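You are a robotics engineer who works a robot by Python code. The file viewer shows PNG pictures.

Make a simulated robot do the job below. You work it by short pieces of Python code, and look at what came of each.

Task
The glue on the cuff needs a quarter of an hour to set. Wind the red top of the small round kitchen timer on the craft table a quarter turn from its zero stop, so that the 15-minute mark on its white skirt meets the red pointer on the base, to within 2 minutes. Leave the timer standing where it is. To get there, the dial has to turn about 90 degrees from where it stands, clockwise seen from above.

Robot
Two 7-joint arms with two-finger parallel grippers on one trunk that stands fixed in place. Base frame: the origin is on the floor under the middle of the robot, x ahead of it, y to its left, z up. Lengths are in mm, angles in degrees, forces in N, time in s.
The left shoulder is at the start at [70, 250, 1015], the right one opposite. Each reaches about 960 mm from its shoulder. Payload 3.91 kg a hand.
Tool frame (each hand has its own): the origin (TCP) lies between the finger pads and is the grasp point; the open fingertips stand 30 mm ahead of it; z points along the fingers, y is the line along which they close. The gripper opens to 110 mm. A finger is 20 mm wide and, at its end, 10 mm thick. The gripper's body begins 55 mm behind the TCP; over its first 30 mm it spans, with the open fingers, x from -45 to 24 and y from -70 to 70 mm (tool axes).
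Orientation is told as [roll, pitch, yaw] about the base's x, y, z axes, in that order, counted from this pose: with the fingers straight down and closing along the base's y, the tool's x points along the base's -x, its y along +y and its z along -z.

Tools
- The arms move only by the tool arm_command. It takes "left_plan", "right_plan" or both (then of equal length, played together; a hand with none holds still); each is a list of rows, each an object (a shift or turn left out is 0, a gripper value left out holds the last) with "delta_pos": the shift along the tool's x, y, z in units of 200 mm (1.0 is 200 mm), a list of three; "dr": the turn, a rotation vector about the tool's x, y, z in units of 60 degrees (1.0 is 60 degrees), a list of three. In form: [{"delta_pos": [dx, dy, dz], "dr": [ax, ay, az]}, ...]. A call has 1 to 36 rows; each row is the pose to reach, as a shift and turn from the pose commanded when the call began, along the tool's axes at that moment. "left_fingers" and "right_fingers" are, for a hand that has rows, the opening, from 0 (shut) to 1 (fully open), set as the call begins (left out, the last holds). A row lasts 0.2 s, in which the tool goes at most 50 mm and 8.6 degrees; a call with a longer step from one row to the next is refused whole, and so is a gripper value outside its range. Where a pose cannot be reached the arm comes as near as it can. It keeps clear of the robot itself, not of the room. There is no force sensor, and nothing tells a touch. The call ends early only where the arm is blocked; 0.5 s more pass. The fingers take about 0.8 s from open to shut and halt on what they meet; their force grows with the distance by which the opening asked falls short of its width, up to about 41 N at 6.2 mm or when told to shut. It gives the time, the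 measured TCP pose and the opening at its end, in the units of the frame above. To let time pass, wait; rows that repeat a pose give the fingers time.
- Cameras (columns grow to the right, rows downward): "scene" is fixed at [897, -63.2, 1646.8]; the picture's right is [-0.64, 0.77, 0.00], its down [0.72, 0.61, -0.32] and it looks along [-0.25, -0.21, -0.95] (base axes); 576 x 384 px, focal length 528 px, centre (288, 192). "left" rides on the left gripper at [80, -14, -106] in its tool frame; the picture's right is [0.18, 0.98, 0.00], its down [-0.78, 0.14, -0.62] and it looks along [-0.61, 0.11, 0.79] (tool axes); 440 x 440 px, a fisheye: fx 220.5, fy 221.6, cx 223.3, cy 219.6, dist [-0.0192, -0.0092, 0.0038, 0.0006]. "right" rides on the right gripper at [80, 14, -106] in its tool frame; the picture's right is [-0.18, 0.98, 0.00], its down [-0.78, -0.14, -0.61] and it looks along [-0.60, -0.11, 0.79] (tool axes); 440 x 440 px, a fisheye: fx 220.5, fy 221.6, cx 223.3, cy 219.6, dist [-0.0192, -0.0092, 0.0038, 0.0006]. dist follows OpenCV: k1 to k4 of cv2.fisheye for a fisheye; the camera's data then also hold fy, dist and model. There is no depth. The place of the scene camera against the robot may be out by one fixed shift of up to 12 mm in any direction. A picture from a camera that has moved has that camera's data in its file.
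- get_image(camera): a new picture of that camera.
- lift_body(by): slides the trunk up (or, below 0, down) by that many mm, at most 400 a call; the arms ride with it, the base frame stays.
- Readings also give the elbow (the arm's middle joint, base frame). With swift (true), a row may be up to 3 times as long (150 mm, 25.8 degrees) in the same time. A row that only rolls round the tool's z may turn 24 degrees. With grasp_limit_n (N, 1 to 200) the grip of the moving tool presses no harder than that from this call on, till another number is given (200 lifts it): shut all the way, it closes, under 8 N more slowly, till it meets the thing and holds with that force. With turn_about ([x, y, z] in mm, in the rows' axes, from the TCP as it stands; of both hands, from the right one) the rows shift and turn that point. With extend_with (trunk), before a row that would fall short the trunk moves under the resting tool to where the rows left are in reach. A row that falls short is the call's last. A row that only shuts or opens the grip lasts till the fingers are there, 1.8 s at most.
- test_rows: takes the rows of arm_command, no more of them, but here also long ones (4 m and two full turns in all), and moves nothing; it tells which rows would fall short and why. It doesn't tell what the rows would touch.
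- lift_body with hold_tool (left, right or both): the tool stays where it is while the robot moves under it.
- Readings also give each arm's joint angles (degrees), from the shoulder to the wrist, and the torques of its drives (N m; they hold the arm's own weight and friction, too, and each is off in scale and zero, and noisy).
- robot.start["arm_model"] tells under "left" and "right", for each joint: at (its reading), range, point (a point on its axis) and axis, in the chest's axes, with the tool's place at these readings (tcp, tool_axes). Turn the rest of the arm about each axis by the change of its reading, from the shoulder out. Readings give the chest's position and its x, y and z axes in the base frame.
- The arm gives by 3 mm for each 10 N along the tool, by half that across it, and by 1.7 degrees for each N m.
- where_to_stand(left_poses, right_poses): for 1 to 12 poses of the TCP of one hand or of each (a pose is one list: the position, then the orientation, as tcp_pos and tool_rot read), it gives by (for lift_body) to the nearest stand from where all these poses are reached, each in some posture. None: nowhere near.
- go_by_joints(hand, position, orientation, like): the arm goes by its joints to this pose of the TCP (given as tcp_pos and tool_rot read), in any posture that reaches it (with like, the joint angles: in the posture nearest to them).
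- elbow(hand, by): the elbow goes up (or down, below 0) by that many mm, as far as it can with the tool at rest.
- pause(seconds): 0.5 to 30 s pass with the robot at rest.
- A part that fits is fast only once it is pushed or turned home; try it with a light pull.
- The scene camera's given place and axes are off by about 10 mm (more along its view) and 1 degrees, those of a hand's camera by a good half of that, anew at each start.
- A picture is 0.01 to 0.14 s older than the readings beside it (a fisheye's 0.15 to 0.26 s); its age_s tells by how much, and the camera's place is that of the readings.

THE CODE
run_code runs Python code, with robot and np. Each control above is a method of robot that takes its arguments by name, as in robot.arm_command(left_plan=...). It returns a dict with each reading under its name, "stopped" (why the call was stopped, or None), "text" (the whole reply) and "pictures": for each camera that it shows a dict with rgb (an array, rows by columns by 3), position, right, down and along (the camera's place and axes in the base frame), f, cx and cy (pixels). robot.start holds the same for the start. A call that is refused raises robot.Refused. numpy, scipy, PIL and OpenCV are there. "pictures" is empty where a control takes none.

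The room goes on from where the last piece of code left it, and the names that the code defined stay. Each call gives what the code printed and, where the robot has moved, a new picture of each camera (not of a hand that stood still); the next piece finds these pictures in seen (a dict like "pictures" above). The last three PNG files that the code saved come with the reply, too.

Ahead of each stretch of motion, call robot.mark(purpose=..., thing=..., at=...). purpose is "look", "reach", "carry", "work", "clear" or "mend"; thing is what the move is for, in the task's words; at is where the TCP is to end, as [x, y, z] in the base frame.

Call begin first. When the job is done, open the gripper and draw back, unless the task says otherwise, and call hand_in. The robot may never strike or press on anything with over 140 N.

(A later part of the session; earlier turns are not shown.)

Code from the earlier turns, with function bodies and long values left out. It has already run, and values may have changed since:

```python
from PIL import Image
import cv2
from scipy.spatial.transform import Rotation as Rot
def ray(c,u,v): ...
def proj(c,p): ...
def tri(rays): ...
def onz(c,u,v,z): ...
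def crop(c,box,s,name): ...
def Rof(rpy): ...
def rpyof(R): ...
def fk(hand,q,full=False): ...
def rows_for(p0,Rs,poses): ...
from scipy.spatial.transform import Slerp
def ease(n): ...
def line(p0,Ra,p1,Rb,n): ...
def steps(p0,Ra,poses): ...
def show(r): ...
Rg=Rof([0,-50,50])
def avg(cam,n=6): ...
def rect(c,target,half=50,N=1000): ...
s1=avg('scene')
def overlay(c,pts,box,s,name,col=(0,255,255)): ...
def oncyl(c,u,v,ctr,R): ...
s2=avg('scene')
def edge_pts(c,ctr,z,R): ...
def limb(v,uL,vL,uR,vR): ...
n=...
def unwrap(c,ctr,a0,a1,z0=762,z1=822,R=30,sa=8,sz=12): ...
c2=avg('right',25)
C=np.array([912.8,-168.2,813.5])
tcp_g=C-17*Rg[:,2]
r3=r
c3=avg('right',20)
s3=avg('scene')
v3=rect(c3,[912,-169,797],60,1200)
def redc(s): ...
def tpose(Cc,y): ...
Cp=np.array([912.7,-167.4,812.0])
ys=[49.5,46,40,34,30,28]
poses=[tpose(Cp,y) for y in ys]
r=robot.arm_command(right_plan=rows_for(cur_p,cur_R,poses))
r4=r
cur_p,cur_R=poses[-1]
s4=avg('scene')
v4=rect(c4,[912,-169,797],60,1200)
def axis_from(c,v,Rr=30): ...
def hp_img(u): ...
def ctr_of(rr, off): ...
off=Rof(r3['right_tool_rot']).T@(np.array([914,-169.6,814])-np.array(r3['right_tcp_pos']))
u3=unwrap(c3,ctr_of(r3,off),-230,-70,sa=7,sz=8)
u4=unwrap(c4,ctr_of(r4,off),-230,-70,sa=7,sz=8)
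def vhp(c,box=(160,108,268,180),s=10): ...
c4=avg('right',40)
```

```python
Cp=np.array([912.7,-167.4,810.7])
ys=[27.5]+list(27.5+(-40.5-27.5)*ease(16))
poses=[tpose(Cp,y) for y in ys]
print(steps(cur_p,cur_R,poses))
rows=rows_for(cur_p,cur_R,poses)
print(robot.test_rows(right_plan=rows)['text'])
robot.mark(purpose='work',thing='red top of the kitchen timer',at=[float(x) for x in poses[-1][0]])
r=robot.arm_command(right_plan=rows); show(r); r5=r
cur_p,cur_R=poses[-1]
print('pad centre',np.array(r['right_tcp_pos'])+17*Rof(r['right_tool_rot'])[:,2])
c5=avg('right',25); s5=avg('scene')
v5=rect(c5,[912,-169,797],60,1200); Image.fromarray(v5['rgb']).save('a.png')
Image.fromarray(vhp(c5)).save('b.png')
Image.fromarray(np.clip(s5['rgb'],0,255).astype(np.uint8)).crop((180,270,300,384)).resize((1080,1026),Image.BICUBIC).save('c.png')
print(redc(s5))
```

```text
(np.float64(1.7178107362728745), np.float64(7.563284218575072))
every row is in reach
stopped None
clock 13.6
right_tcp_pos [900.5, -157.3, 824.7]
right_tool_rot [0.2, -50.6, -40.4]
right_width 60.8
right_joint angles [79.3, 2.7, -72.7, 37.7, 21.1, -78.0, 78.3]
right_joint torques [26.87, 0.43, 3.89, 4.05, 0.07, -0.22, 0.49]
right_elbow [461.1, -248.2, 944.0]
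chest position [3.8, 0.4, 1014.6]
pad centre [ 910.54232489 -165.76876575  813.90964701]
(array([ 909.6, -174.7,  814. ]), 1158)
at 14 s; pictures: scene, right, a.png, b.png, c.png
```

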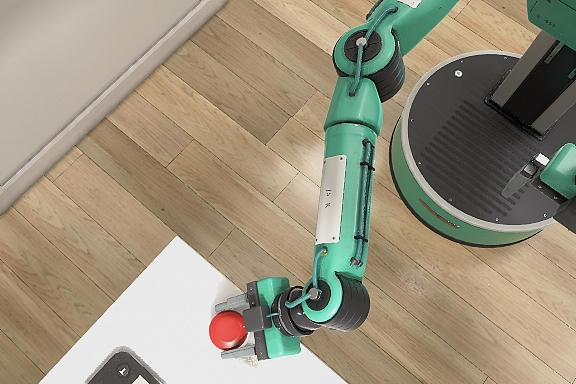

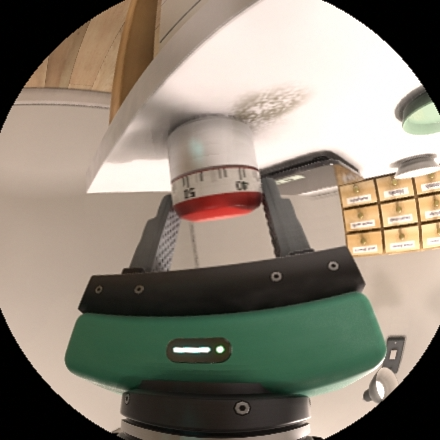

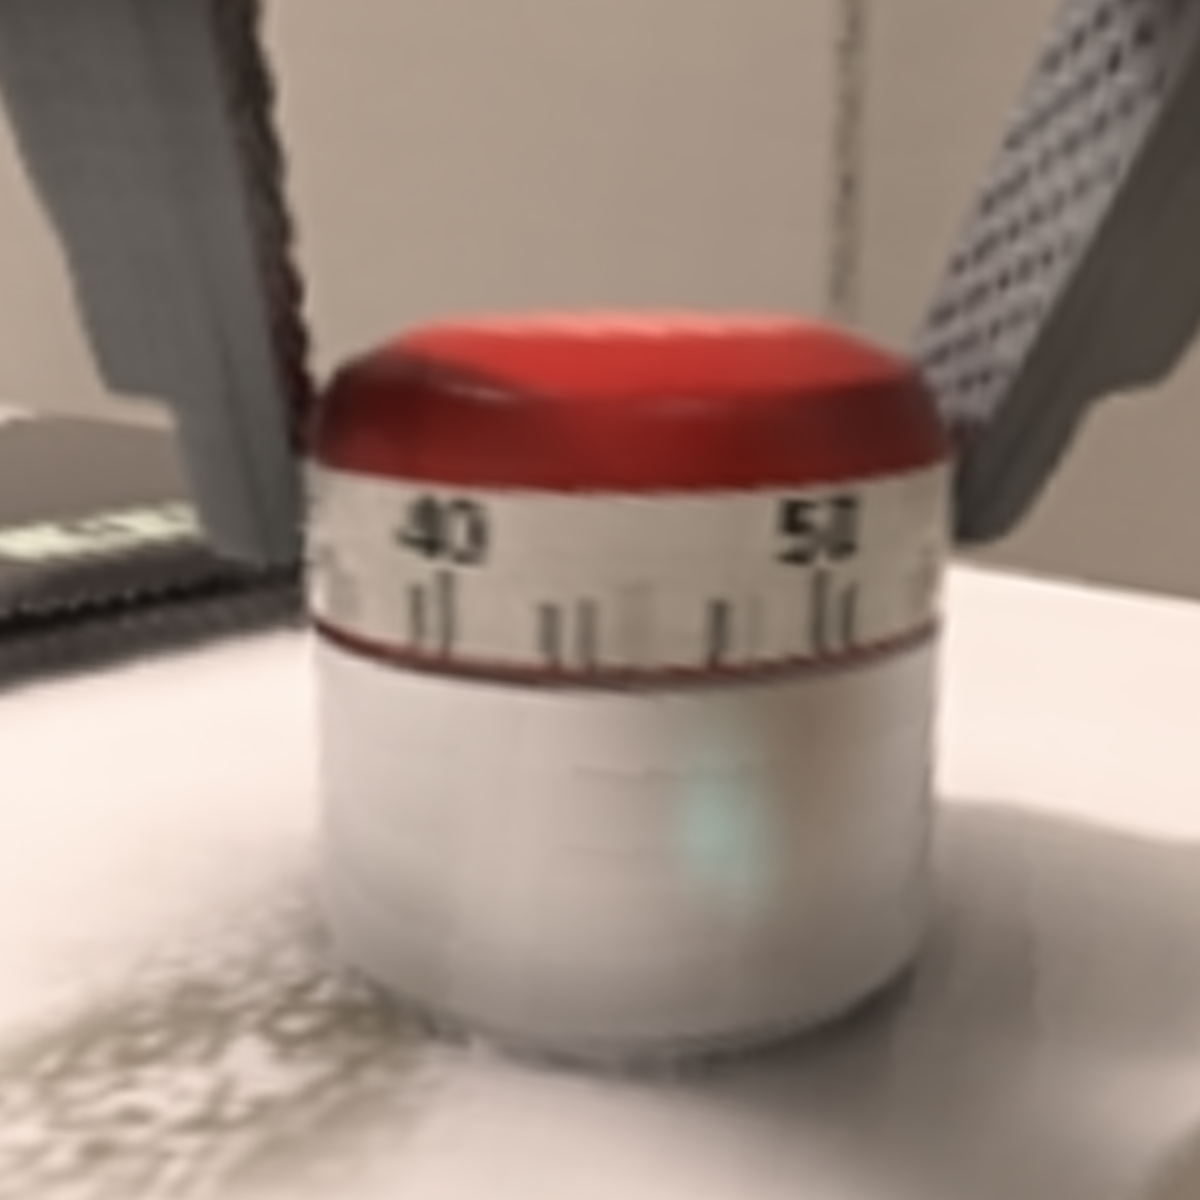

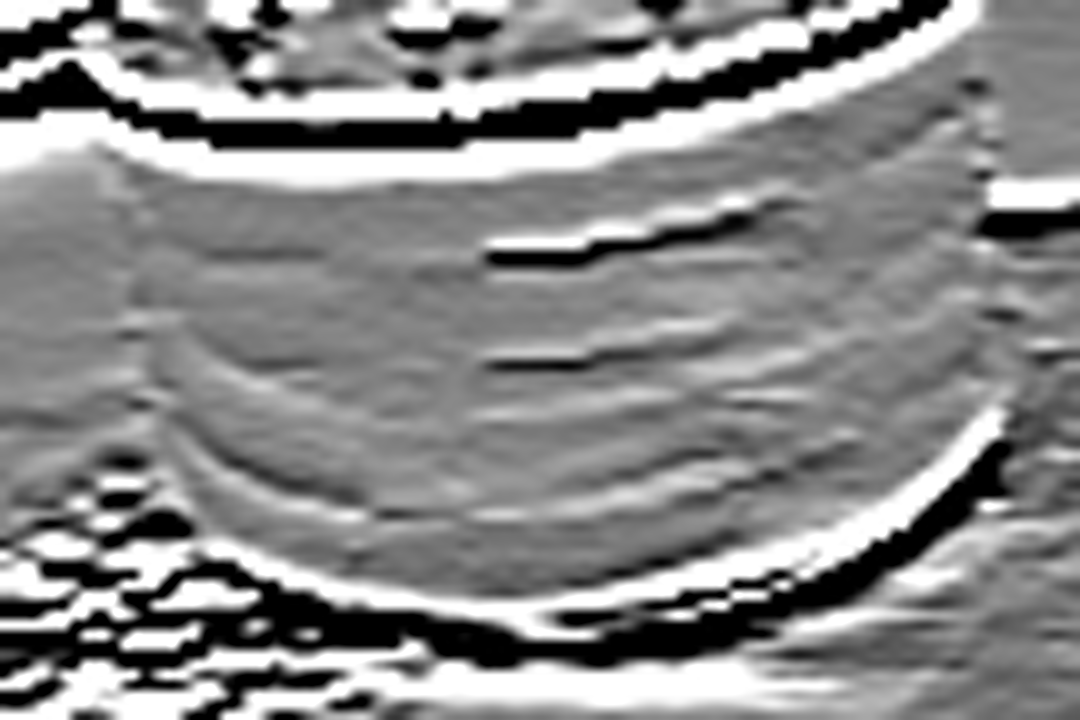

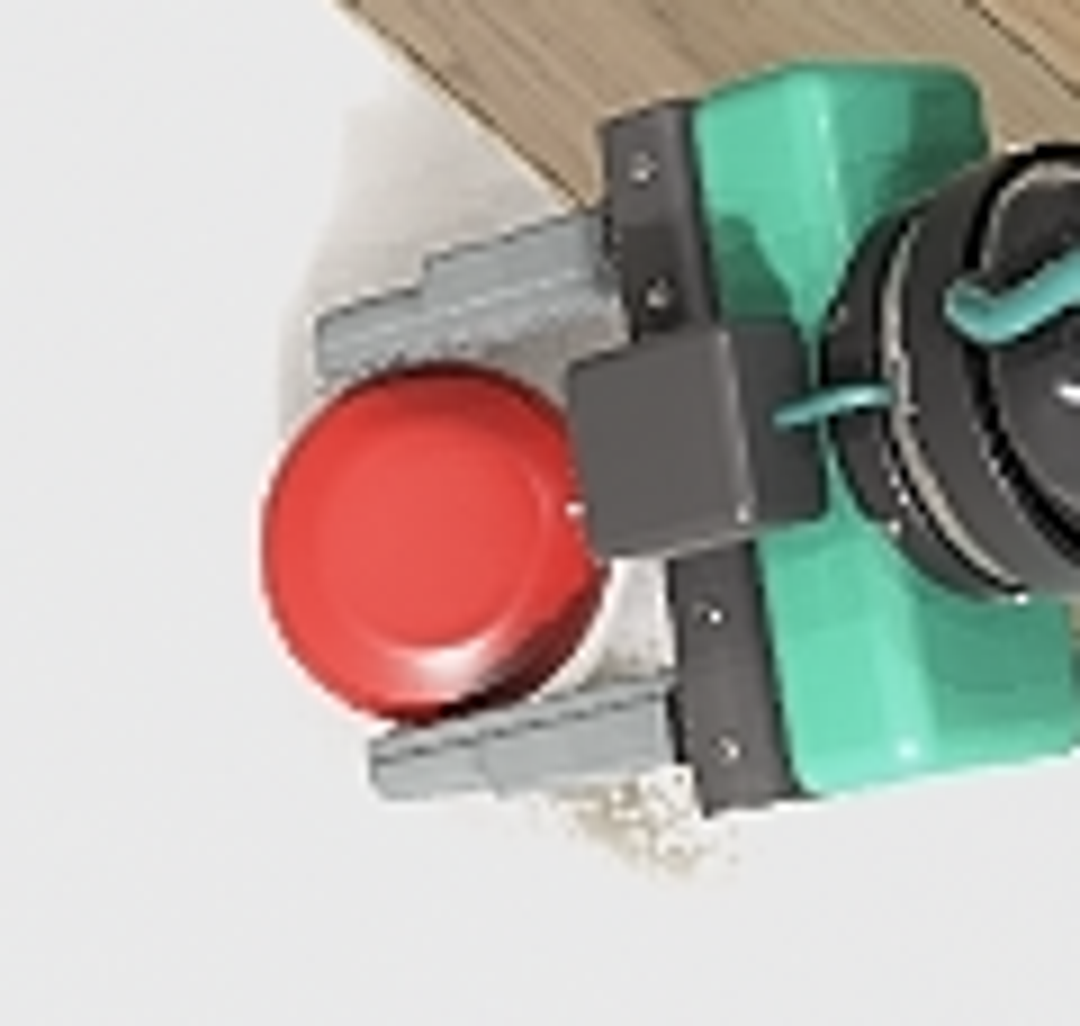

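```python
from scipy.optimize import minimize
AX=np.array([911.,-167.])
camp=np.array([80,14,-106.]);camr=np.array([-0.1776,0.9841,0]);camd=np.array([-0.7766,-0.1401,-0.6142]);cama=np.array([-0.6045,-0.1091,0.7892])
def camat(p,R):
    c={k:c5[k] for k in ('f','fy','cx','cy','dist','model')}; c.update(position=p+R@camp,right=R@camr,down=R@camd,along=R@cama); return c
def body(w=84):
    pts=[[x,s*y,z] for x in (-10,10) for s in (-1,1) for y in (w/2,w/2+12) for z in np.arange(-55,31,8.5)]
    pts+=[[x,y,z] for x in (-45,-10,24) for y in np.linspace(-70,70,8) for z in (-55,-85,-115)]
    pts+=[list(camp+[a,b,c]) for a in (-22,22) for b in (-22,22) for c in (-22,22)]
    pts+=[[50*np.cos(a),50*np.sin(a),z] for a in np.arange(0,6.28,.785) for z in (-140,-190,-230)]
    return np.array(pts,float)
B=body()
def clear(p,R):
    W=p+B@R.T
    dt=np.hypot(np.maximum(np.hypot(W[:,0]-AX[0],W[:,1]-AX[1])-31,0),np.maximum(W[:,2]-828,0)).min()
    dtab=np.linalg.norm(np.stack([np.maximum(845-W[:,0],0),np.maximum(-356-W[:,1],0),np.maximum(W[:,2]-766,0)],1),axis=1).min()
    return dt,dtab
SH=np.array([70,-250,1014.])
PT=np.array([AX[0]+30*np.cos(np.radians(-46)),AX[1]+30*np.sin(np.radians(-46)),797]);PN=np.array([np.cos(np.radians(-46)),np.sin(np.radians(-46)),0])
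def ev(x):
    p=x[:3]*100;R=Rot.from_rotvec(x[3:]).as_matrix()@cur_R;c=camat(p,R)
    d=c['position']-PT;D=np.linalg.norm(d);uv=proj(c,np.array([PT,[*AX,797]]))
    return dict(p=p,R=R,D=D,face=d@PN/D,uv=uv,wr=np.linalg.norm(p-190*R[:,2]-SH),cl=clear(p,R),cam=c['position'],el=np.degrees(np.arcsin(d[2]/D)),rot=np.degrees(np.linalg.norm(x[3:])))
rng=np.random.default_rng(0)
for face in (0.4,0.55,0.7):
    best=None
    for k in range(14):
        Ri=Rof([0,-60,35])@Rot.from_rotvec([0,0,rng.uniform(-2,2)]).as_matrix()
        x0=np.r_[np.array([930,-260,880])/100+rng.normal(0,.2,3),Rot.from_matrix(Ri@cur_R.T).as_rotvec()]
        def cons(x):
            e=ev(x);u=e['uv']
            return np.array([(e['face']-face)*5,(190-e['D'])/50,(752-e['wr'])/30,(e['cl'][0]-30)/30,(e['cl'][1]-35)/30,(40-e['el'])/20,
              *((165-np.hypot(u[:,0]-223,u[:,1]-220))/50),*((150-u[:,1])/50)])
        s=minimize(lambda x:np.linalg.norm(x[3:])+np.linalg.norm(x[:3]*100-cur_p)/300,x0,constraints={'type':'ineq','fun':cons},method='SLSQP',options={'maxiter':150})
        if cons(s.x).min()>-0.02 and (best is None or s.fun<best.fun): best=s
    if best is not None:
        e=ev(best.x);print(face,{k:np.round(v,2).tolist() for k,v in e.items() if k!='R'},np.round(rpyof(e['R']),1),np.round(e['R'][:,2],2))
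        globals()['look%d'%int(face*100)]=e
```

```text
0.4 {'p': [958.1, -260.99, 875.71], 'D': 178.48, 'face': 0.4, 'uv': [[343.1, 135.22], [372.42, 150.0]], 'wr': 752.0, 'cl': [30.0, 35.0], 'cam': [867.14, -350.3, 835.93], 'el': 12.6, 'rot': 92.16} [-52.2 -58.3  90.9] [ 0.78  0.53 -0.32]
0.55 {'p': [930.35, -249.83, 899.85], 'D': 177.28, 'face': 0.55, 'uv': [[355.54, 124.14], [372.42, 150.0]], 'wr': 752.0, 'cl': [30.0, 35.0], 'cam': [895.89, -358.84, 830.86], 'el': 11.01, 'rot': 116.31} [-94.  -41.4 138.8] [0.69 0.72 0.05]
at 14 s; pictures: none, as the robot has not moved
```

```python
face=0.5;best=None
for e0 in (look40,look55):
    x0=np.r_[e0['p']/100,Rot.from_matrix(e0['R']@cur_R.T).as_rotvec()]
    def cons(x):
        e=ev(x);u=e['uv']
        return np.array([(e['face']-face)*5,(185-e['D'])/50,(750-e['wr'])/30,(e['cl'][0]-35)/30,(e['cl'][1]-40)/30,(40-e['el'])/20,
          *((160-np.hypot(u[:,0]-223,u[:,1]-220))/50),*((150-u[:,1])/50)])
    s=minimize(lambda x:np.linalg.norm(x[3:])+np.linalg.norm(x[:3]*100-cur_p)/300,x0,constraints={'type':'ineq','fun':cons},method='SLSQP',options={'maxiter':200})
    print(cons(s.x).min(),s.fun)
    if cons(s.x).min()>-0.05 and (best is None or s.fun<best.fun): best=s
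LK=ev(best.x);print({k:np.round(v,2).tolist() for k,v in LK.items() if k!='R'},np.round(rpyof(LK['R']),1))
def bez(P,s):
    P=[np.array(p,float) for p in P]
    while len(P)>1: P=[a*(1-s)+b*s for a,b in zip(P[:-1],P[1:])]
    return P[0]
p0=cur_p+[0,0,3.]
ctrl=[p0,p0-70*cur_R[:,2]+[0,0,25],np.array([870,-200,925.]),LK['p']]
sl=Slerp([0,1],Rot.from_matrix([cur_R,LK['R']]))
n=24; S=ease(n); 
def rs(s): 
    t=np.clip((s-0.08)/0.92,0,1); return t
path=[(bez(ctrl,s),sl(rs(s)).as_matrix()) for s in S]
print(steps(p0,cur_R,path))
for p,R in path: print(np.round(p),np.round(clear(p,R)),round(np.linalg.norm(p-190*R[:,2]-SH)))
print(robot.test_rows(right_plan=rows_for(cur_p,cur_R,path))['text'])
```

```text
-0.30859442412738664 2.1296652208943136
-0.11871083912911141 2.4717679464058095
Traceback (most recent call last):
  File "code18", line 12, in <module>
    LK=ev(best.x);print({k:np.round(v,2).tolist() for k,v in LK.items() if k!='R'},np.round(rpyof(LK['R']),1))
          ^^^^^^
AttributeError: 'NoneType' object has no attribute 'x'
at 14 s; pictures: none, as the robot has not moved
```

```python
face=0.5;best=None
for e0 in (look40,look55):
    x0=np.r_[e0['p']/100,Rot.from_matrix(e0['R']@cur_R.T).as_rotvec()]
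    def cons(x):
        e=ev(x);u=e['uv']
        return np.array([(e['face']-face)*5,(195-e['D'])/50,(752-e['wr'])/30,(e['cl'][0]-33)/30,(e['cl'][1]-38)/30,(40-e['el'])/20,
          *((172-np.hypot(u[:,0]-223,u[:,1]-220))/50),*((155-u[:,1])/50)])
    s=minimize(lambda x:np.linalg.norm(x[3:])+np.linalg.norm(x[:3]*100-cur_p)/300,x0,constraints={'type':'ineq','fun':cons},method='SLSQP',options={'maxiter':200})
    print(cons(s.x).min(),s.fun)
    if cons(s.x).min()>-0.05 and (best is None or s.fun<best.fun): best=s
LK=ev(best.x);print({k:np.round(v,2).tolist() for k,v in LK.items() if k!='R'},np.round(rpyof(LK['R']),1))
def bez(P,s):
    P=[np.array(p,float) for p in P]
    while len(P)>1: P=[a*(1-s)+b*s for a,b in zip(P[:-1],P[1:])]
    return P[0]
p0=cur_p+[0,0,3.]
ctrl=[p0,p0-60*cur_R[:,2]+[0,0,30],np.array([890,-210,920.]),LK['p']]
sl=Slerp([0,1],Rot.from_matrix([cur_R,LK['R']]))
n=26; S=ease(n); 
def rs(s): 
    t=np.clip((s-0.08)/0.92,0,1); return t
path=[(bez(ctrl,s),sl(rs(s)).as_matrix()) for s in S]
print(steps(p0,cur_R,path))
for p,R in path: print(np.round(p),np.round(clear(p,R)),round(np.linalg.norm(p-190*R[:,2]-SH)))
print(robot.test_rows(right_plan=rows_for(cur_p,cur_R,path))['text'])
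```

```text
-8.067301375073536e-09 2.2343046131619038
-2.198108480418644e-09 2.234304613852309
{'p': [954.47, -251.35, 893.31], 'D': 174.82, 'face': 0.5, 'uv': [[359.23, 132.39], [382.25, 155.0]], 'wr': 752.0, 'cl': [33.0, 38.0], 'cam': [887.67, -352.75, 837.74], 'el': 13.48, 'rot': 103.6} [-76.7 -51.2 117.8]
(np.float64(11.882580015877354), np.float64(7.762213590489908))
[ 902. -158.  826.] [10. 33.] 748
[ 901. -157.  828.] [10. 35.] 747
[ 900. -156.  831.] [10. 38.] 746
[ 898. -155.  834.] [11. 41.] 744
[ 896. -154.  839.] [11. 46.] 742
[ 894. -153.  845.] [11. 52.] 734
[ 891. -152.  851.] [11. 59.] 722
[ 889. -153.  859.] [13. 66.] 709
[ 887. -155.  867.] [17. 74.] 695
[ 886. -158.  875.] [23. 82.] 680
[ 887. -163.  882.] [29. 88.] 668
[ 888. -170.  889.] [34. 89.] 657
[ 891. -178.  895.] [37. 87.] 651
[ 896. -188.  899.] [39. 81.] 650
[ 902. -198.  902.] [41. 73.] 653
[ 908. -207.  903.] [40. 64.] 660
[ 915. -217.  903.] [39. 54.] 671
[ 923. -225.  903.] [36. 48.] 684
[ 929. -232.  902.] [33. 44.] 698
[ 936. -237.  900.] [31. 43.] 711
[ 941. -242.  898.] [30. 41.] 722
[ 945. -245.  897.] [30. 40.] 732
[ 949. -247.  896.] [31. 39.] 739
[ 951. -249.  895.] [31. 39.] 744
[ 953. -250.  894.] [32. 38.] 749
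[ 954. -251.  893.] [33. 38.] 752
every row is in reach
at 14 s; pictures: scene
```

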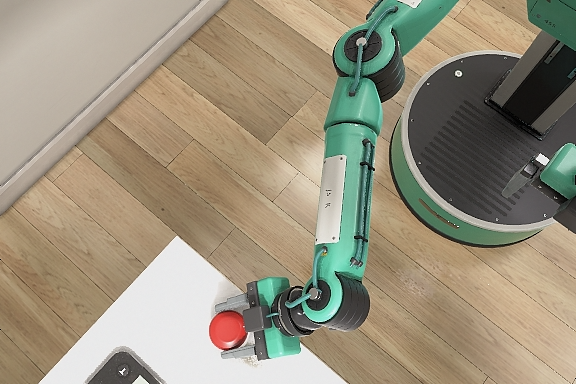

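```python
robot.mark(purpose='clear',thing='red top of the kitchen timer',at=[float(x) for x in p0])
r=robot.arm_command(right_plan=rows_for(cur_p,cur_R,[(cur_p+[0,0,1.5],cur_R),(p0,cur_R),(p0,cur_R)]),right_fingers=0.78); show(r); r6=r
cur_p=p0
c6=avg('right',4)
if r['right_width']>78 and not r['stopped']:
    robot.mark(purpose='look',thing='red pointer and 15-minute mark of the kitchen timer',at=[float(x) for x in LK['p']])
    r=robot.arm_command(right_plan=rows_for(cur_p,cur_R,path)); show(r); r7=r
    cur_p,cur_R=path[-1]
    c7=avg('right',20); s7=avg('scene')
    v7=rect(c7,[911,-167,797],60,1200); Image.fromarray(v7['rgb']).save('a.png')
    Image.fromarray(rect(c6,[911,-167,797],60,800)['rgb']).save('b.png')
    print(redc(s7))
```

```text
stopped None
clock 14.6
right_tcp_pos [901.0, -157.2, 824.8]
right_tool_rot [-0.4, -49.9, -40.0]
right_width 85.9
right_joint angles [79.5, 2.4, -72.4, 37.0, 21.5, -78.3, 77.6]
right_joint torques [31.36, -0.72, 4.68, 5.01, -0.62, -0.02, 0.37]
right_elbow [469.4, -246.6, 949.7]
chest position [5.3, 0.2, 1013.7]
stopped None
clock 20.1
right_tcp_pos [951.6, -251.8, 893.9]
right_tool_rot [-76.3, -51.2, 117.3]
right_width 85.9
right_joint angles [89.2, 25.5, -109.6, 36.2, 20.8, 28.7, 41.6]
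right_joint torques [30.4, 0.2, 5.75, -1.98, 0.42, 0.17, 0.34]
right_elbow [438.3, -405.7, 999.5]
chest position [4.9, -0.3, 1010.6]
(array([ 908.5, -173.5,  814. ]), 1273)
at 20 s; pictures: scene, right, a.png, b.png
```

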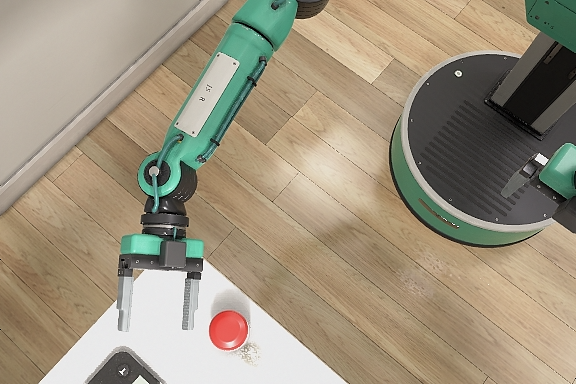

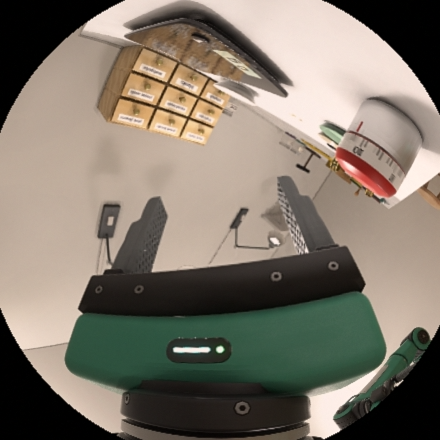

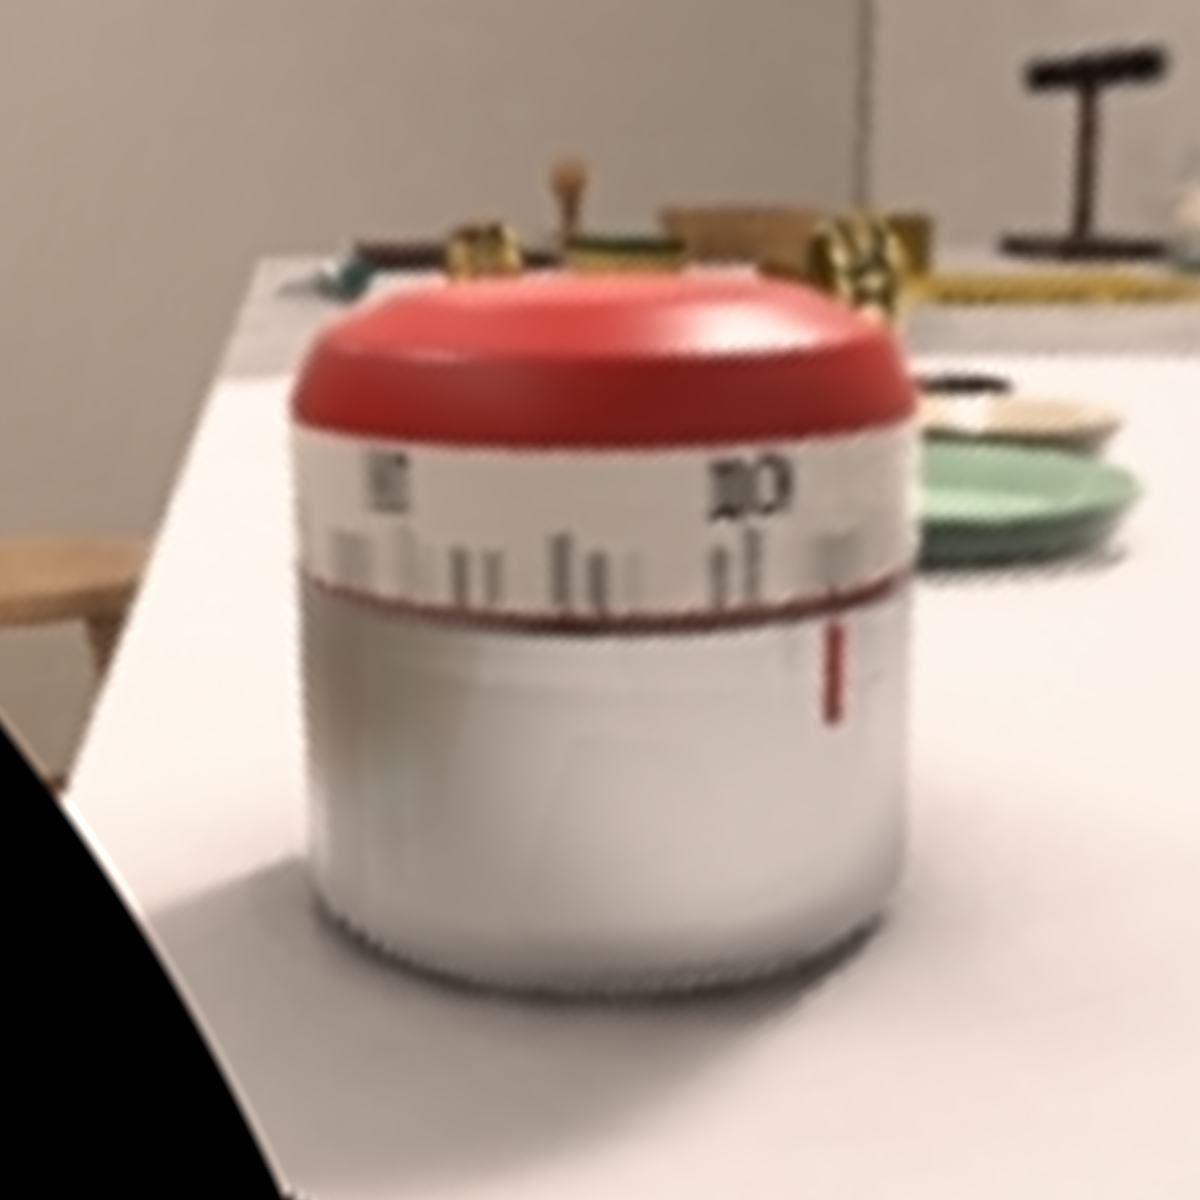

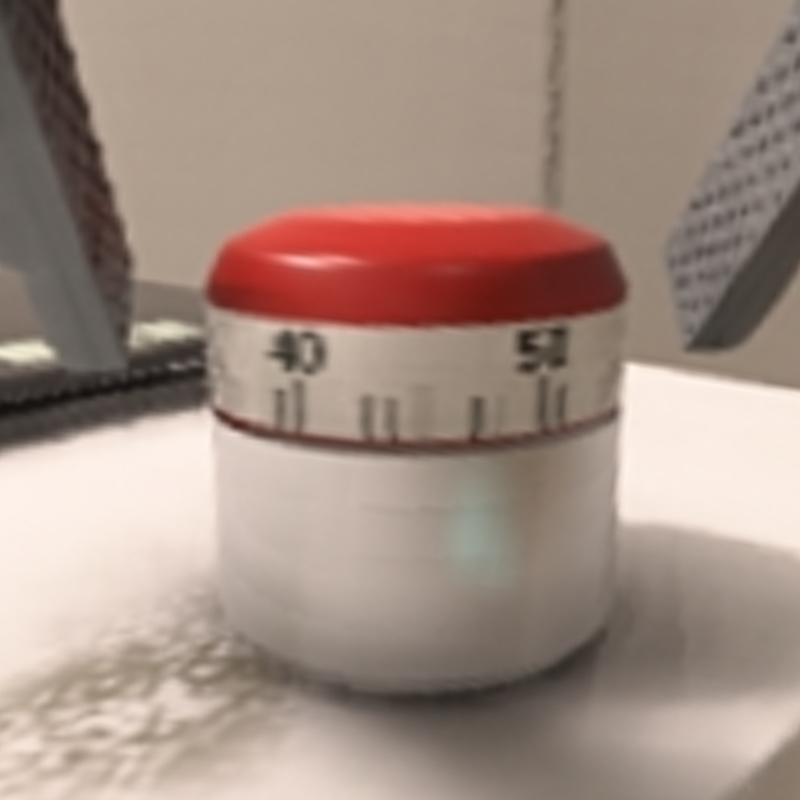

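```python
L7=limb(v7,291,412,921,410);print(L7)
Rr=30.4
ctr7=L7[0][:2]+Rr/np.sin(L7[2])*np.array([np.cos(L7[1]),np.sin(L7[1])]);print(ctr7)
for n,(u,v) in dict(t0=(402,555),t2=(461,580),t3=(492,580),t5=(564,575),t6=(597,585),t9=(721,580),t10=(752,570),ptr=(836,640),ptr2=(834,710)).items():
    print(n,np.round(oncyl(v7,u,v,ctr7,Rr-0.2),1))
u7=unwrap(c7,ctr7,-165,-25,R=30.2,z0=765,z1=825)
Image.fromarray(np.clip(u7,0,255).astype(np.uint8)).save('a.png')
```

```text
(array([ 883.1, -351. ,  839.2]), np.float64(1.4170059079910717), np.float64(0.16406242144405636))
[ 911.6121832  -167.06758758]
t0 [ 806.5 -134.5]
t2 [ 804.9 -122.8]
t3 [ 805.2 -117.3]
t5 [ 805.9 -105.4]
t6 [ 805.1 -100.2]
t9 [805.2 -80. ]
t10 [805.8 -74.5]
ptr [798.4 -56.4]
ptr2 [792.  -56.4]
at 20 s; pictures: a.png
```

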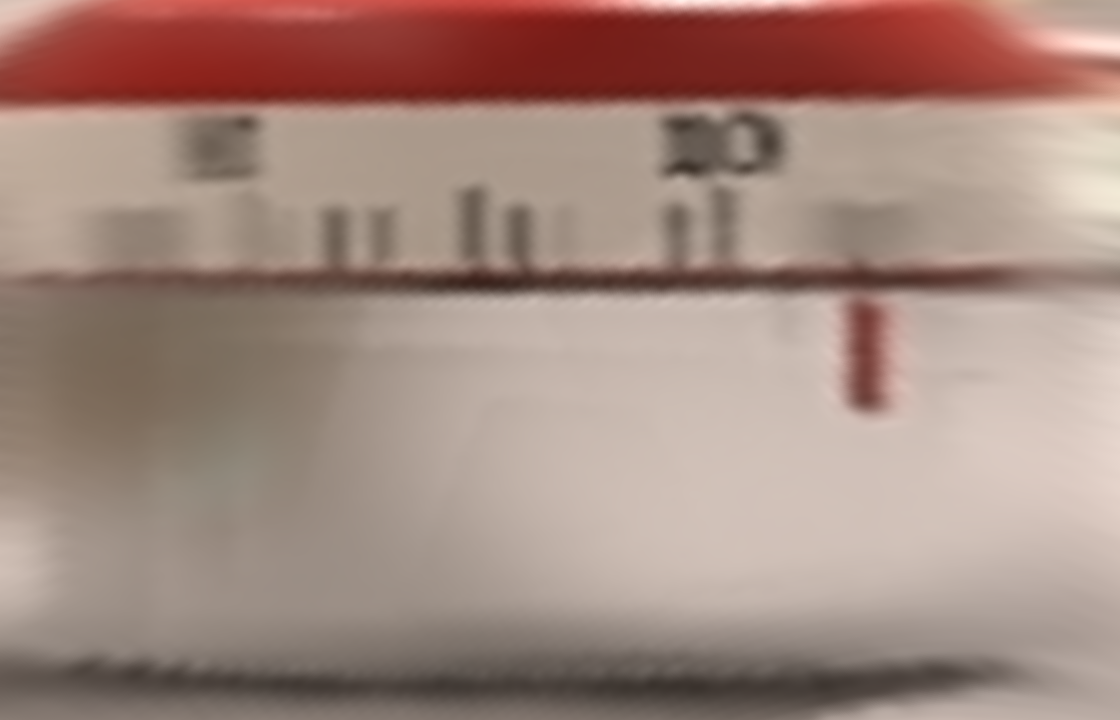

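```python
AX=np.array([910.8,-165.4])
C=np.array([911.7,-165.4,813.5]); tcp_g,Rg=tpose(C,50)
ctrl=[cur_p,np.array([915,-235,905.]),tcp_g-75*Rg[:,2]+[8,8,22],tcp_g-30*Rg[:,2]+[0,0,12],tcp_g]
sl=Slerp([0,1],Rot.from_matrix([cur_R,Rg]))
n=20;S=ease(n)
def sm(t): t=np.clip(t,0,1); return t-0.5*np.sin(2*np.pi*t)/(2*np.pi)
path=[(bez(ctrl,s),sl(float(sm((i+1)/14))).as_matrix()) for i,s in enumerate(S)]
print(steps(cur_p,cur_R,path))
for p,R in path: print(np.round(p),np.round(clear(p,R)),round(np.linalg.norm(p-190*R[:,2]-SH)))
print(robot.test_rows(right_plan=rows_for(cur_p,cur_R,path))['text'])
```

```text
(np.float64(11.49150499908215), np.float64(4.939496124762193))
[ 953. -251.  894.] [32. 40.] 750
[ 950. -250.  894.] [31. 42.] 748
[ 947. -248.  895.] [29. 46.] 745
[ 942. -246.  896.] [27. 50.] 740
[ 935. -243.  897.] [27. 56.] 735
[ 927. -239.  897.] [29. 62.] 730
[ 918. -233.  897.] [30. 70.] 725
[ 909. -227.  894.] [29. 80.] 721
[ 901. -220.  890.] [27. 85.] 719
[ 895. -213.  883.] [24. 85.] 718
[ 892. -206.  875.] [19. 78.] 720
[ 891. -199.  865.] [13. 70.] 723
[ 892. -193.  856.] [11. 62.] 728
[ 894. -188.  847.] [11. 55.] 733
[ 897. -184.  840.] [10. 47.] 736
[ 899. -181.  835.] [10. 42.] 739
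[ 901. -179.  830.] [10. 37.] 741
[ 902. -177.  828.] [10. 35.] 742
[ 903. -176.  826.] [10. 33.] 743
[ 903. -175.  824.] [10. 31.] 744
every row is in reach
at 20 s; pictures: scene
```

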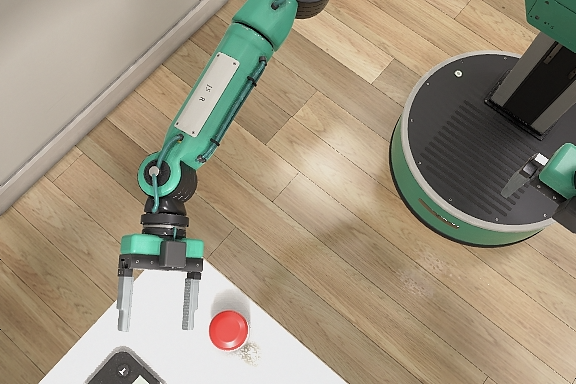

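```python
robot.mark(purpose='mend',thing='red top of the kitchen timer',at=[float(x) for x in tcp_g])
r=robot.arm_command(right_plan=rows_for(cur_p,cur_R,path)); show(r); r8=r
cur_p,cur_R=path[-1]
print('pad centre',np.array(r['right_tcp_pos'])+17*Rof(r['right_tool_rot'])[:,2])
c8=avg('right',10); s8=avg('scene')
v8=rect(c8,[911,-167,797],60,1200); Image.fromarray(v8['rgb']).save('a.png')
Image.fromarray(np.clip(s8['rgb'],0,255).astype(np.uint8)).crop((170,260,280,370)).resize((1100,1100),Image.BICUBIC).save('b.png')
print(redc(s8))
```

```text
stopped None
clock 24.2
right_tcp_pos [902.0, -175.1, 824.5]
right_tool_rot [-0.1, -49.8, 50.0]
right_width 85.9
right_joint angles [97.3, 18.7, -126.5, 40.5, -14.4, 38.6, 118.6]
right_joint torques [30.67, 0.36, 5.37, -3.44, 0.51, -0.5, 0.36]
right_elbow [452.5, -362.5, 1041.3]
chest position [5.6, -0.7, 1006.3]
pad centre [ 910.36901287 -165.17235807  813.52723602]
(array([ 909.1, -173.4,  814. ]), 1246)
at 24 s; pictures: scene, right, a.png, b.png
```

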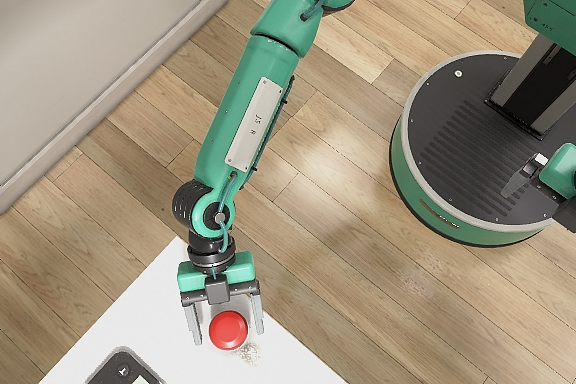

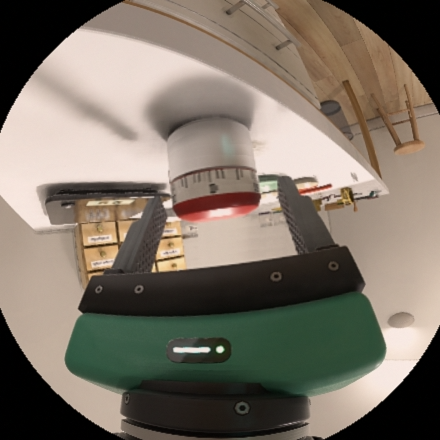

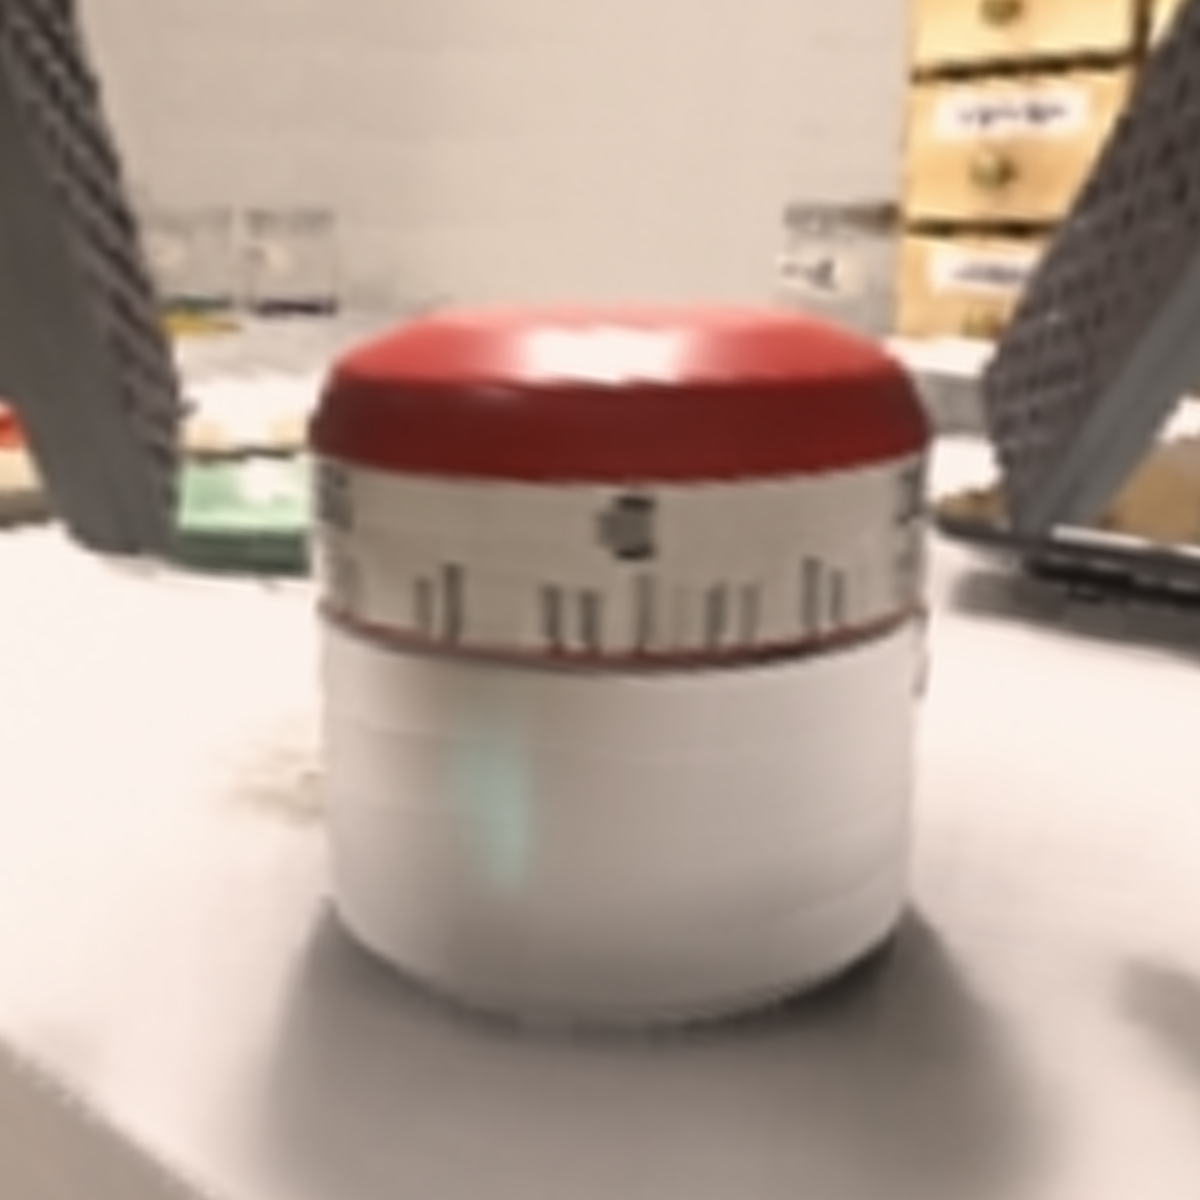

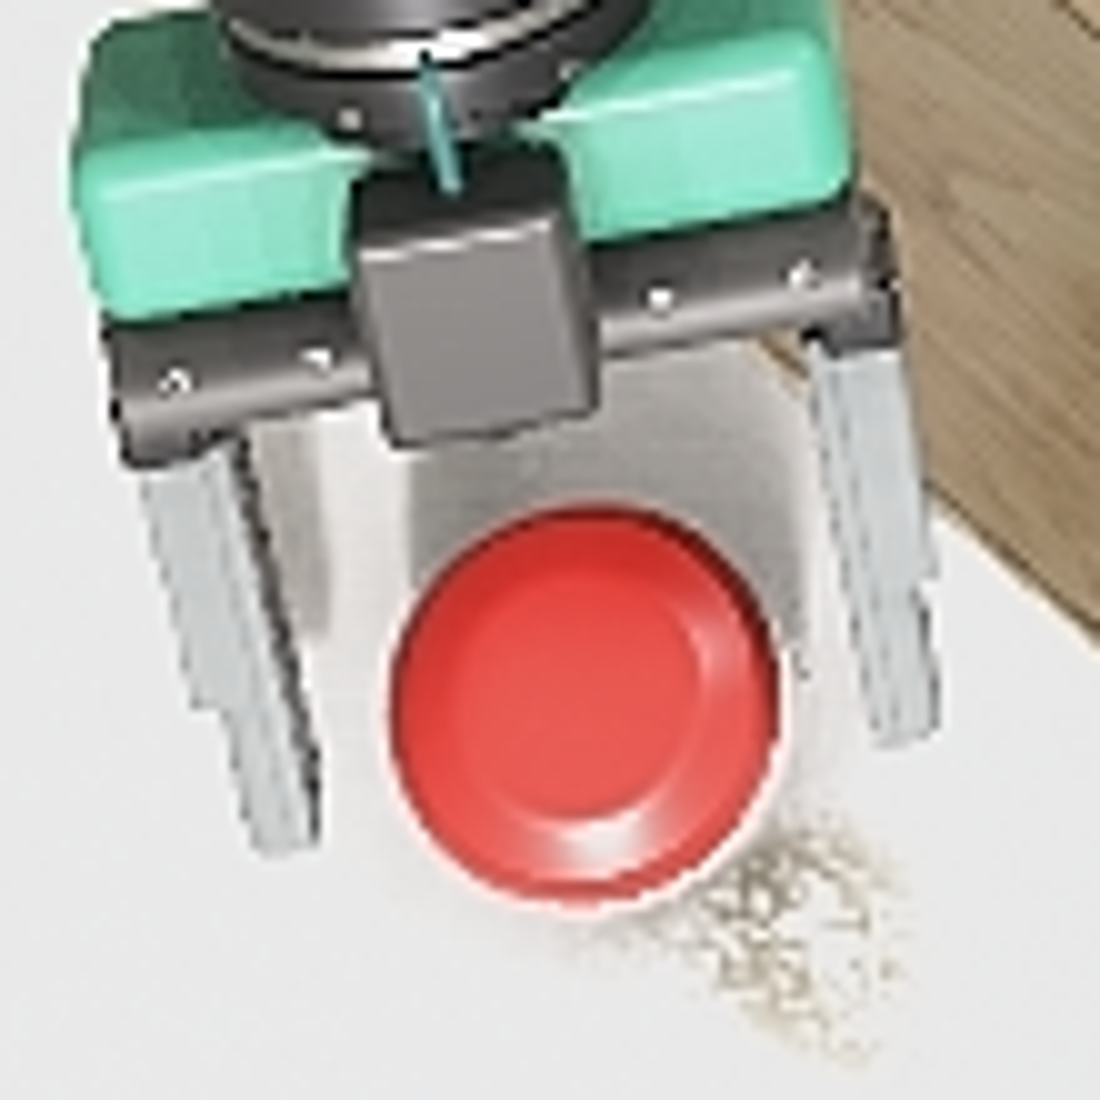

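```python
Cp=np.array([911.7,-165.4,808.5])
poses=[tpose(C-[0,0,2.5],50),tpose(Cp,50),tpose(Cp,50)]+[tpose(Cp,y) for y in 50-13*ease(6)]
rows=rows_for(cur_p,cur_R,poses); t=robot.test_rows(right_plan=rows)['text']; print(t)
if 'every row is in reach' in t:
    robot.mark(purpose='mend',thing='red top of the kitchen timer',at=[float(x) for x in poses[-1][0]])
    r=robot.arm_command(right_plan=[{'delta_pos':[0,0,0]}],right_fingers=0.0,grasp_limit_n=25); show(r); r9=r
    c9=avg('right',4)
    if 58<r['right_width']<63:
        r=robot.arm_command(right_plan=rows); show(r); r10=r
        cur_p,cur_R=poses[-1]
        print('pad centre',np.array(r['right_tcp_pos'])+17*Rof(r['right_tool_rot'])[:,2])
        c10=avg('right',10)
        Image.fromarray(rect(c9,[911,-167,797],60,1200)['rgb']).save('a.png')
        v10=rect(c10,[911,-167,797],60,1200); Image.fromarray(v10['rgb']).save('b.png')
```

```text
every row is in reach
stopped None
clock 25.6
right_tcp_pos [902.3, -175.4, 824.7]
right_tool_rot [-0.2, -49.5, 50.2]
right_width 60.9
right_joint angles [97.3, 18.6, -126.8, 40.4, -14.5, 38.6, 118.7]
right_joint torques [31.62, 0.35, 5.52, -4.37, 0.44, -0.54, 0.29]
right_elbow [453.0, -359.7, 1042.6]
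chest position [5.7, -0.7, 1006.3]
stopped None
clock 27.7
right_tcp_pos [899.9, -174.1, 824.5]
right_tool_rot [0.1, -50.3, 37.0]
right_width 60.9
right_joint angles [102.5, 19.0, -134.5, 51.1, -18.4, 23.1, 136.5]
right_joint torques [25.17, -0.46, 3.41, -2.01, -0.08, 0.01, 0.28]
right_elbow [445.0, -367.4, 1073.6]
chest position [5.0, 1.4, 1004.0]
pad centre [ 910.32811459 -166.20470042  813.64096364]
at 28 s; pictures: scene, right, a.png, b.png
```

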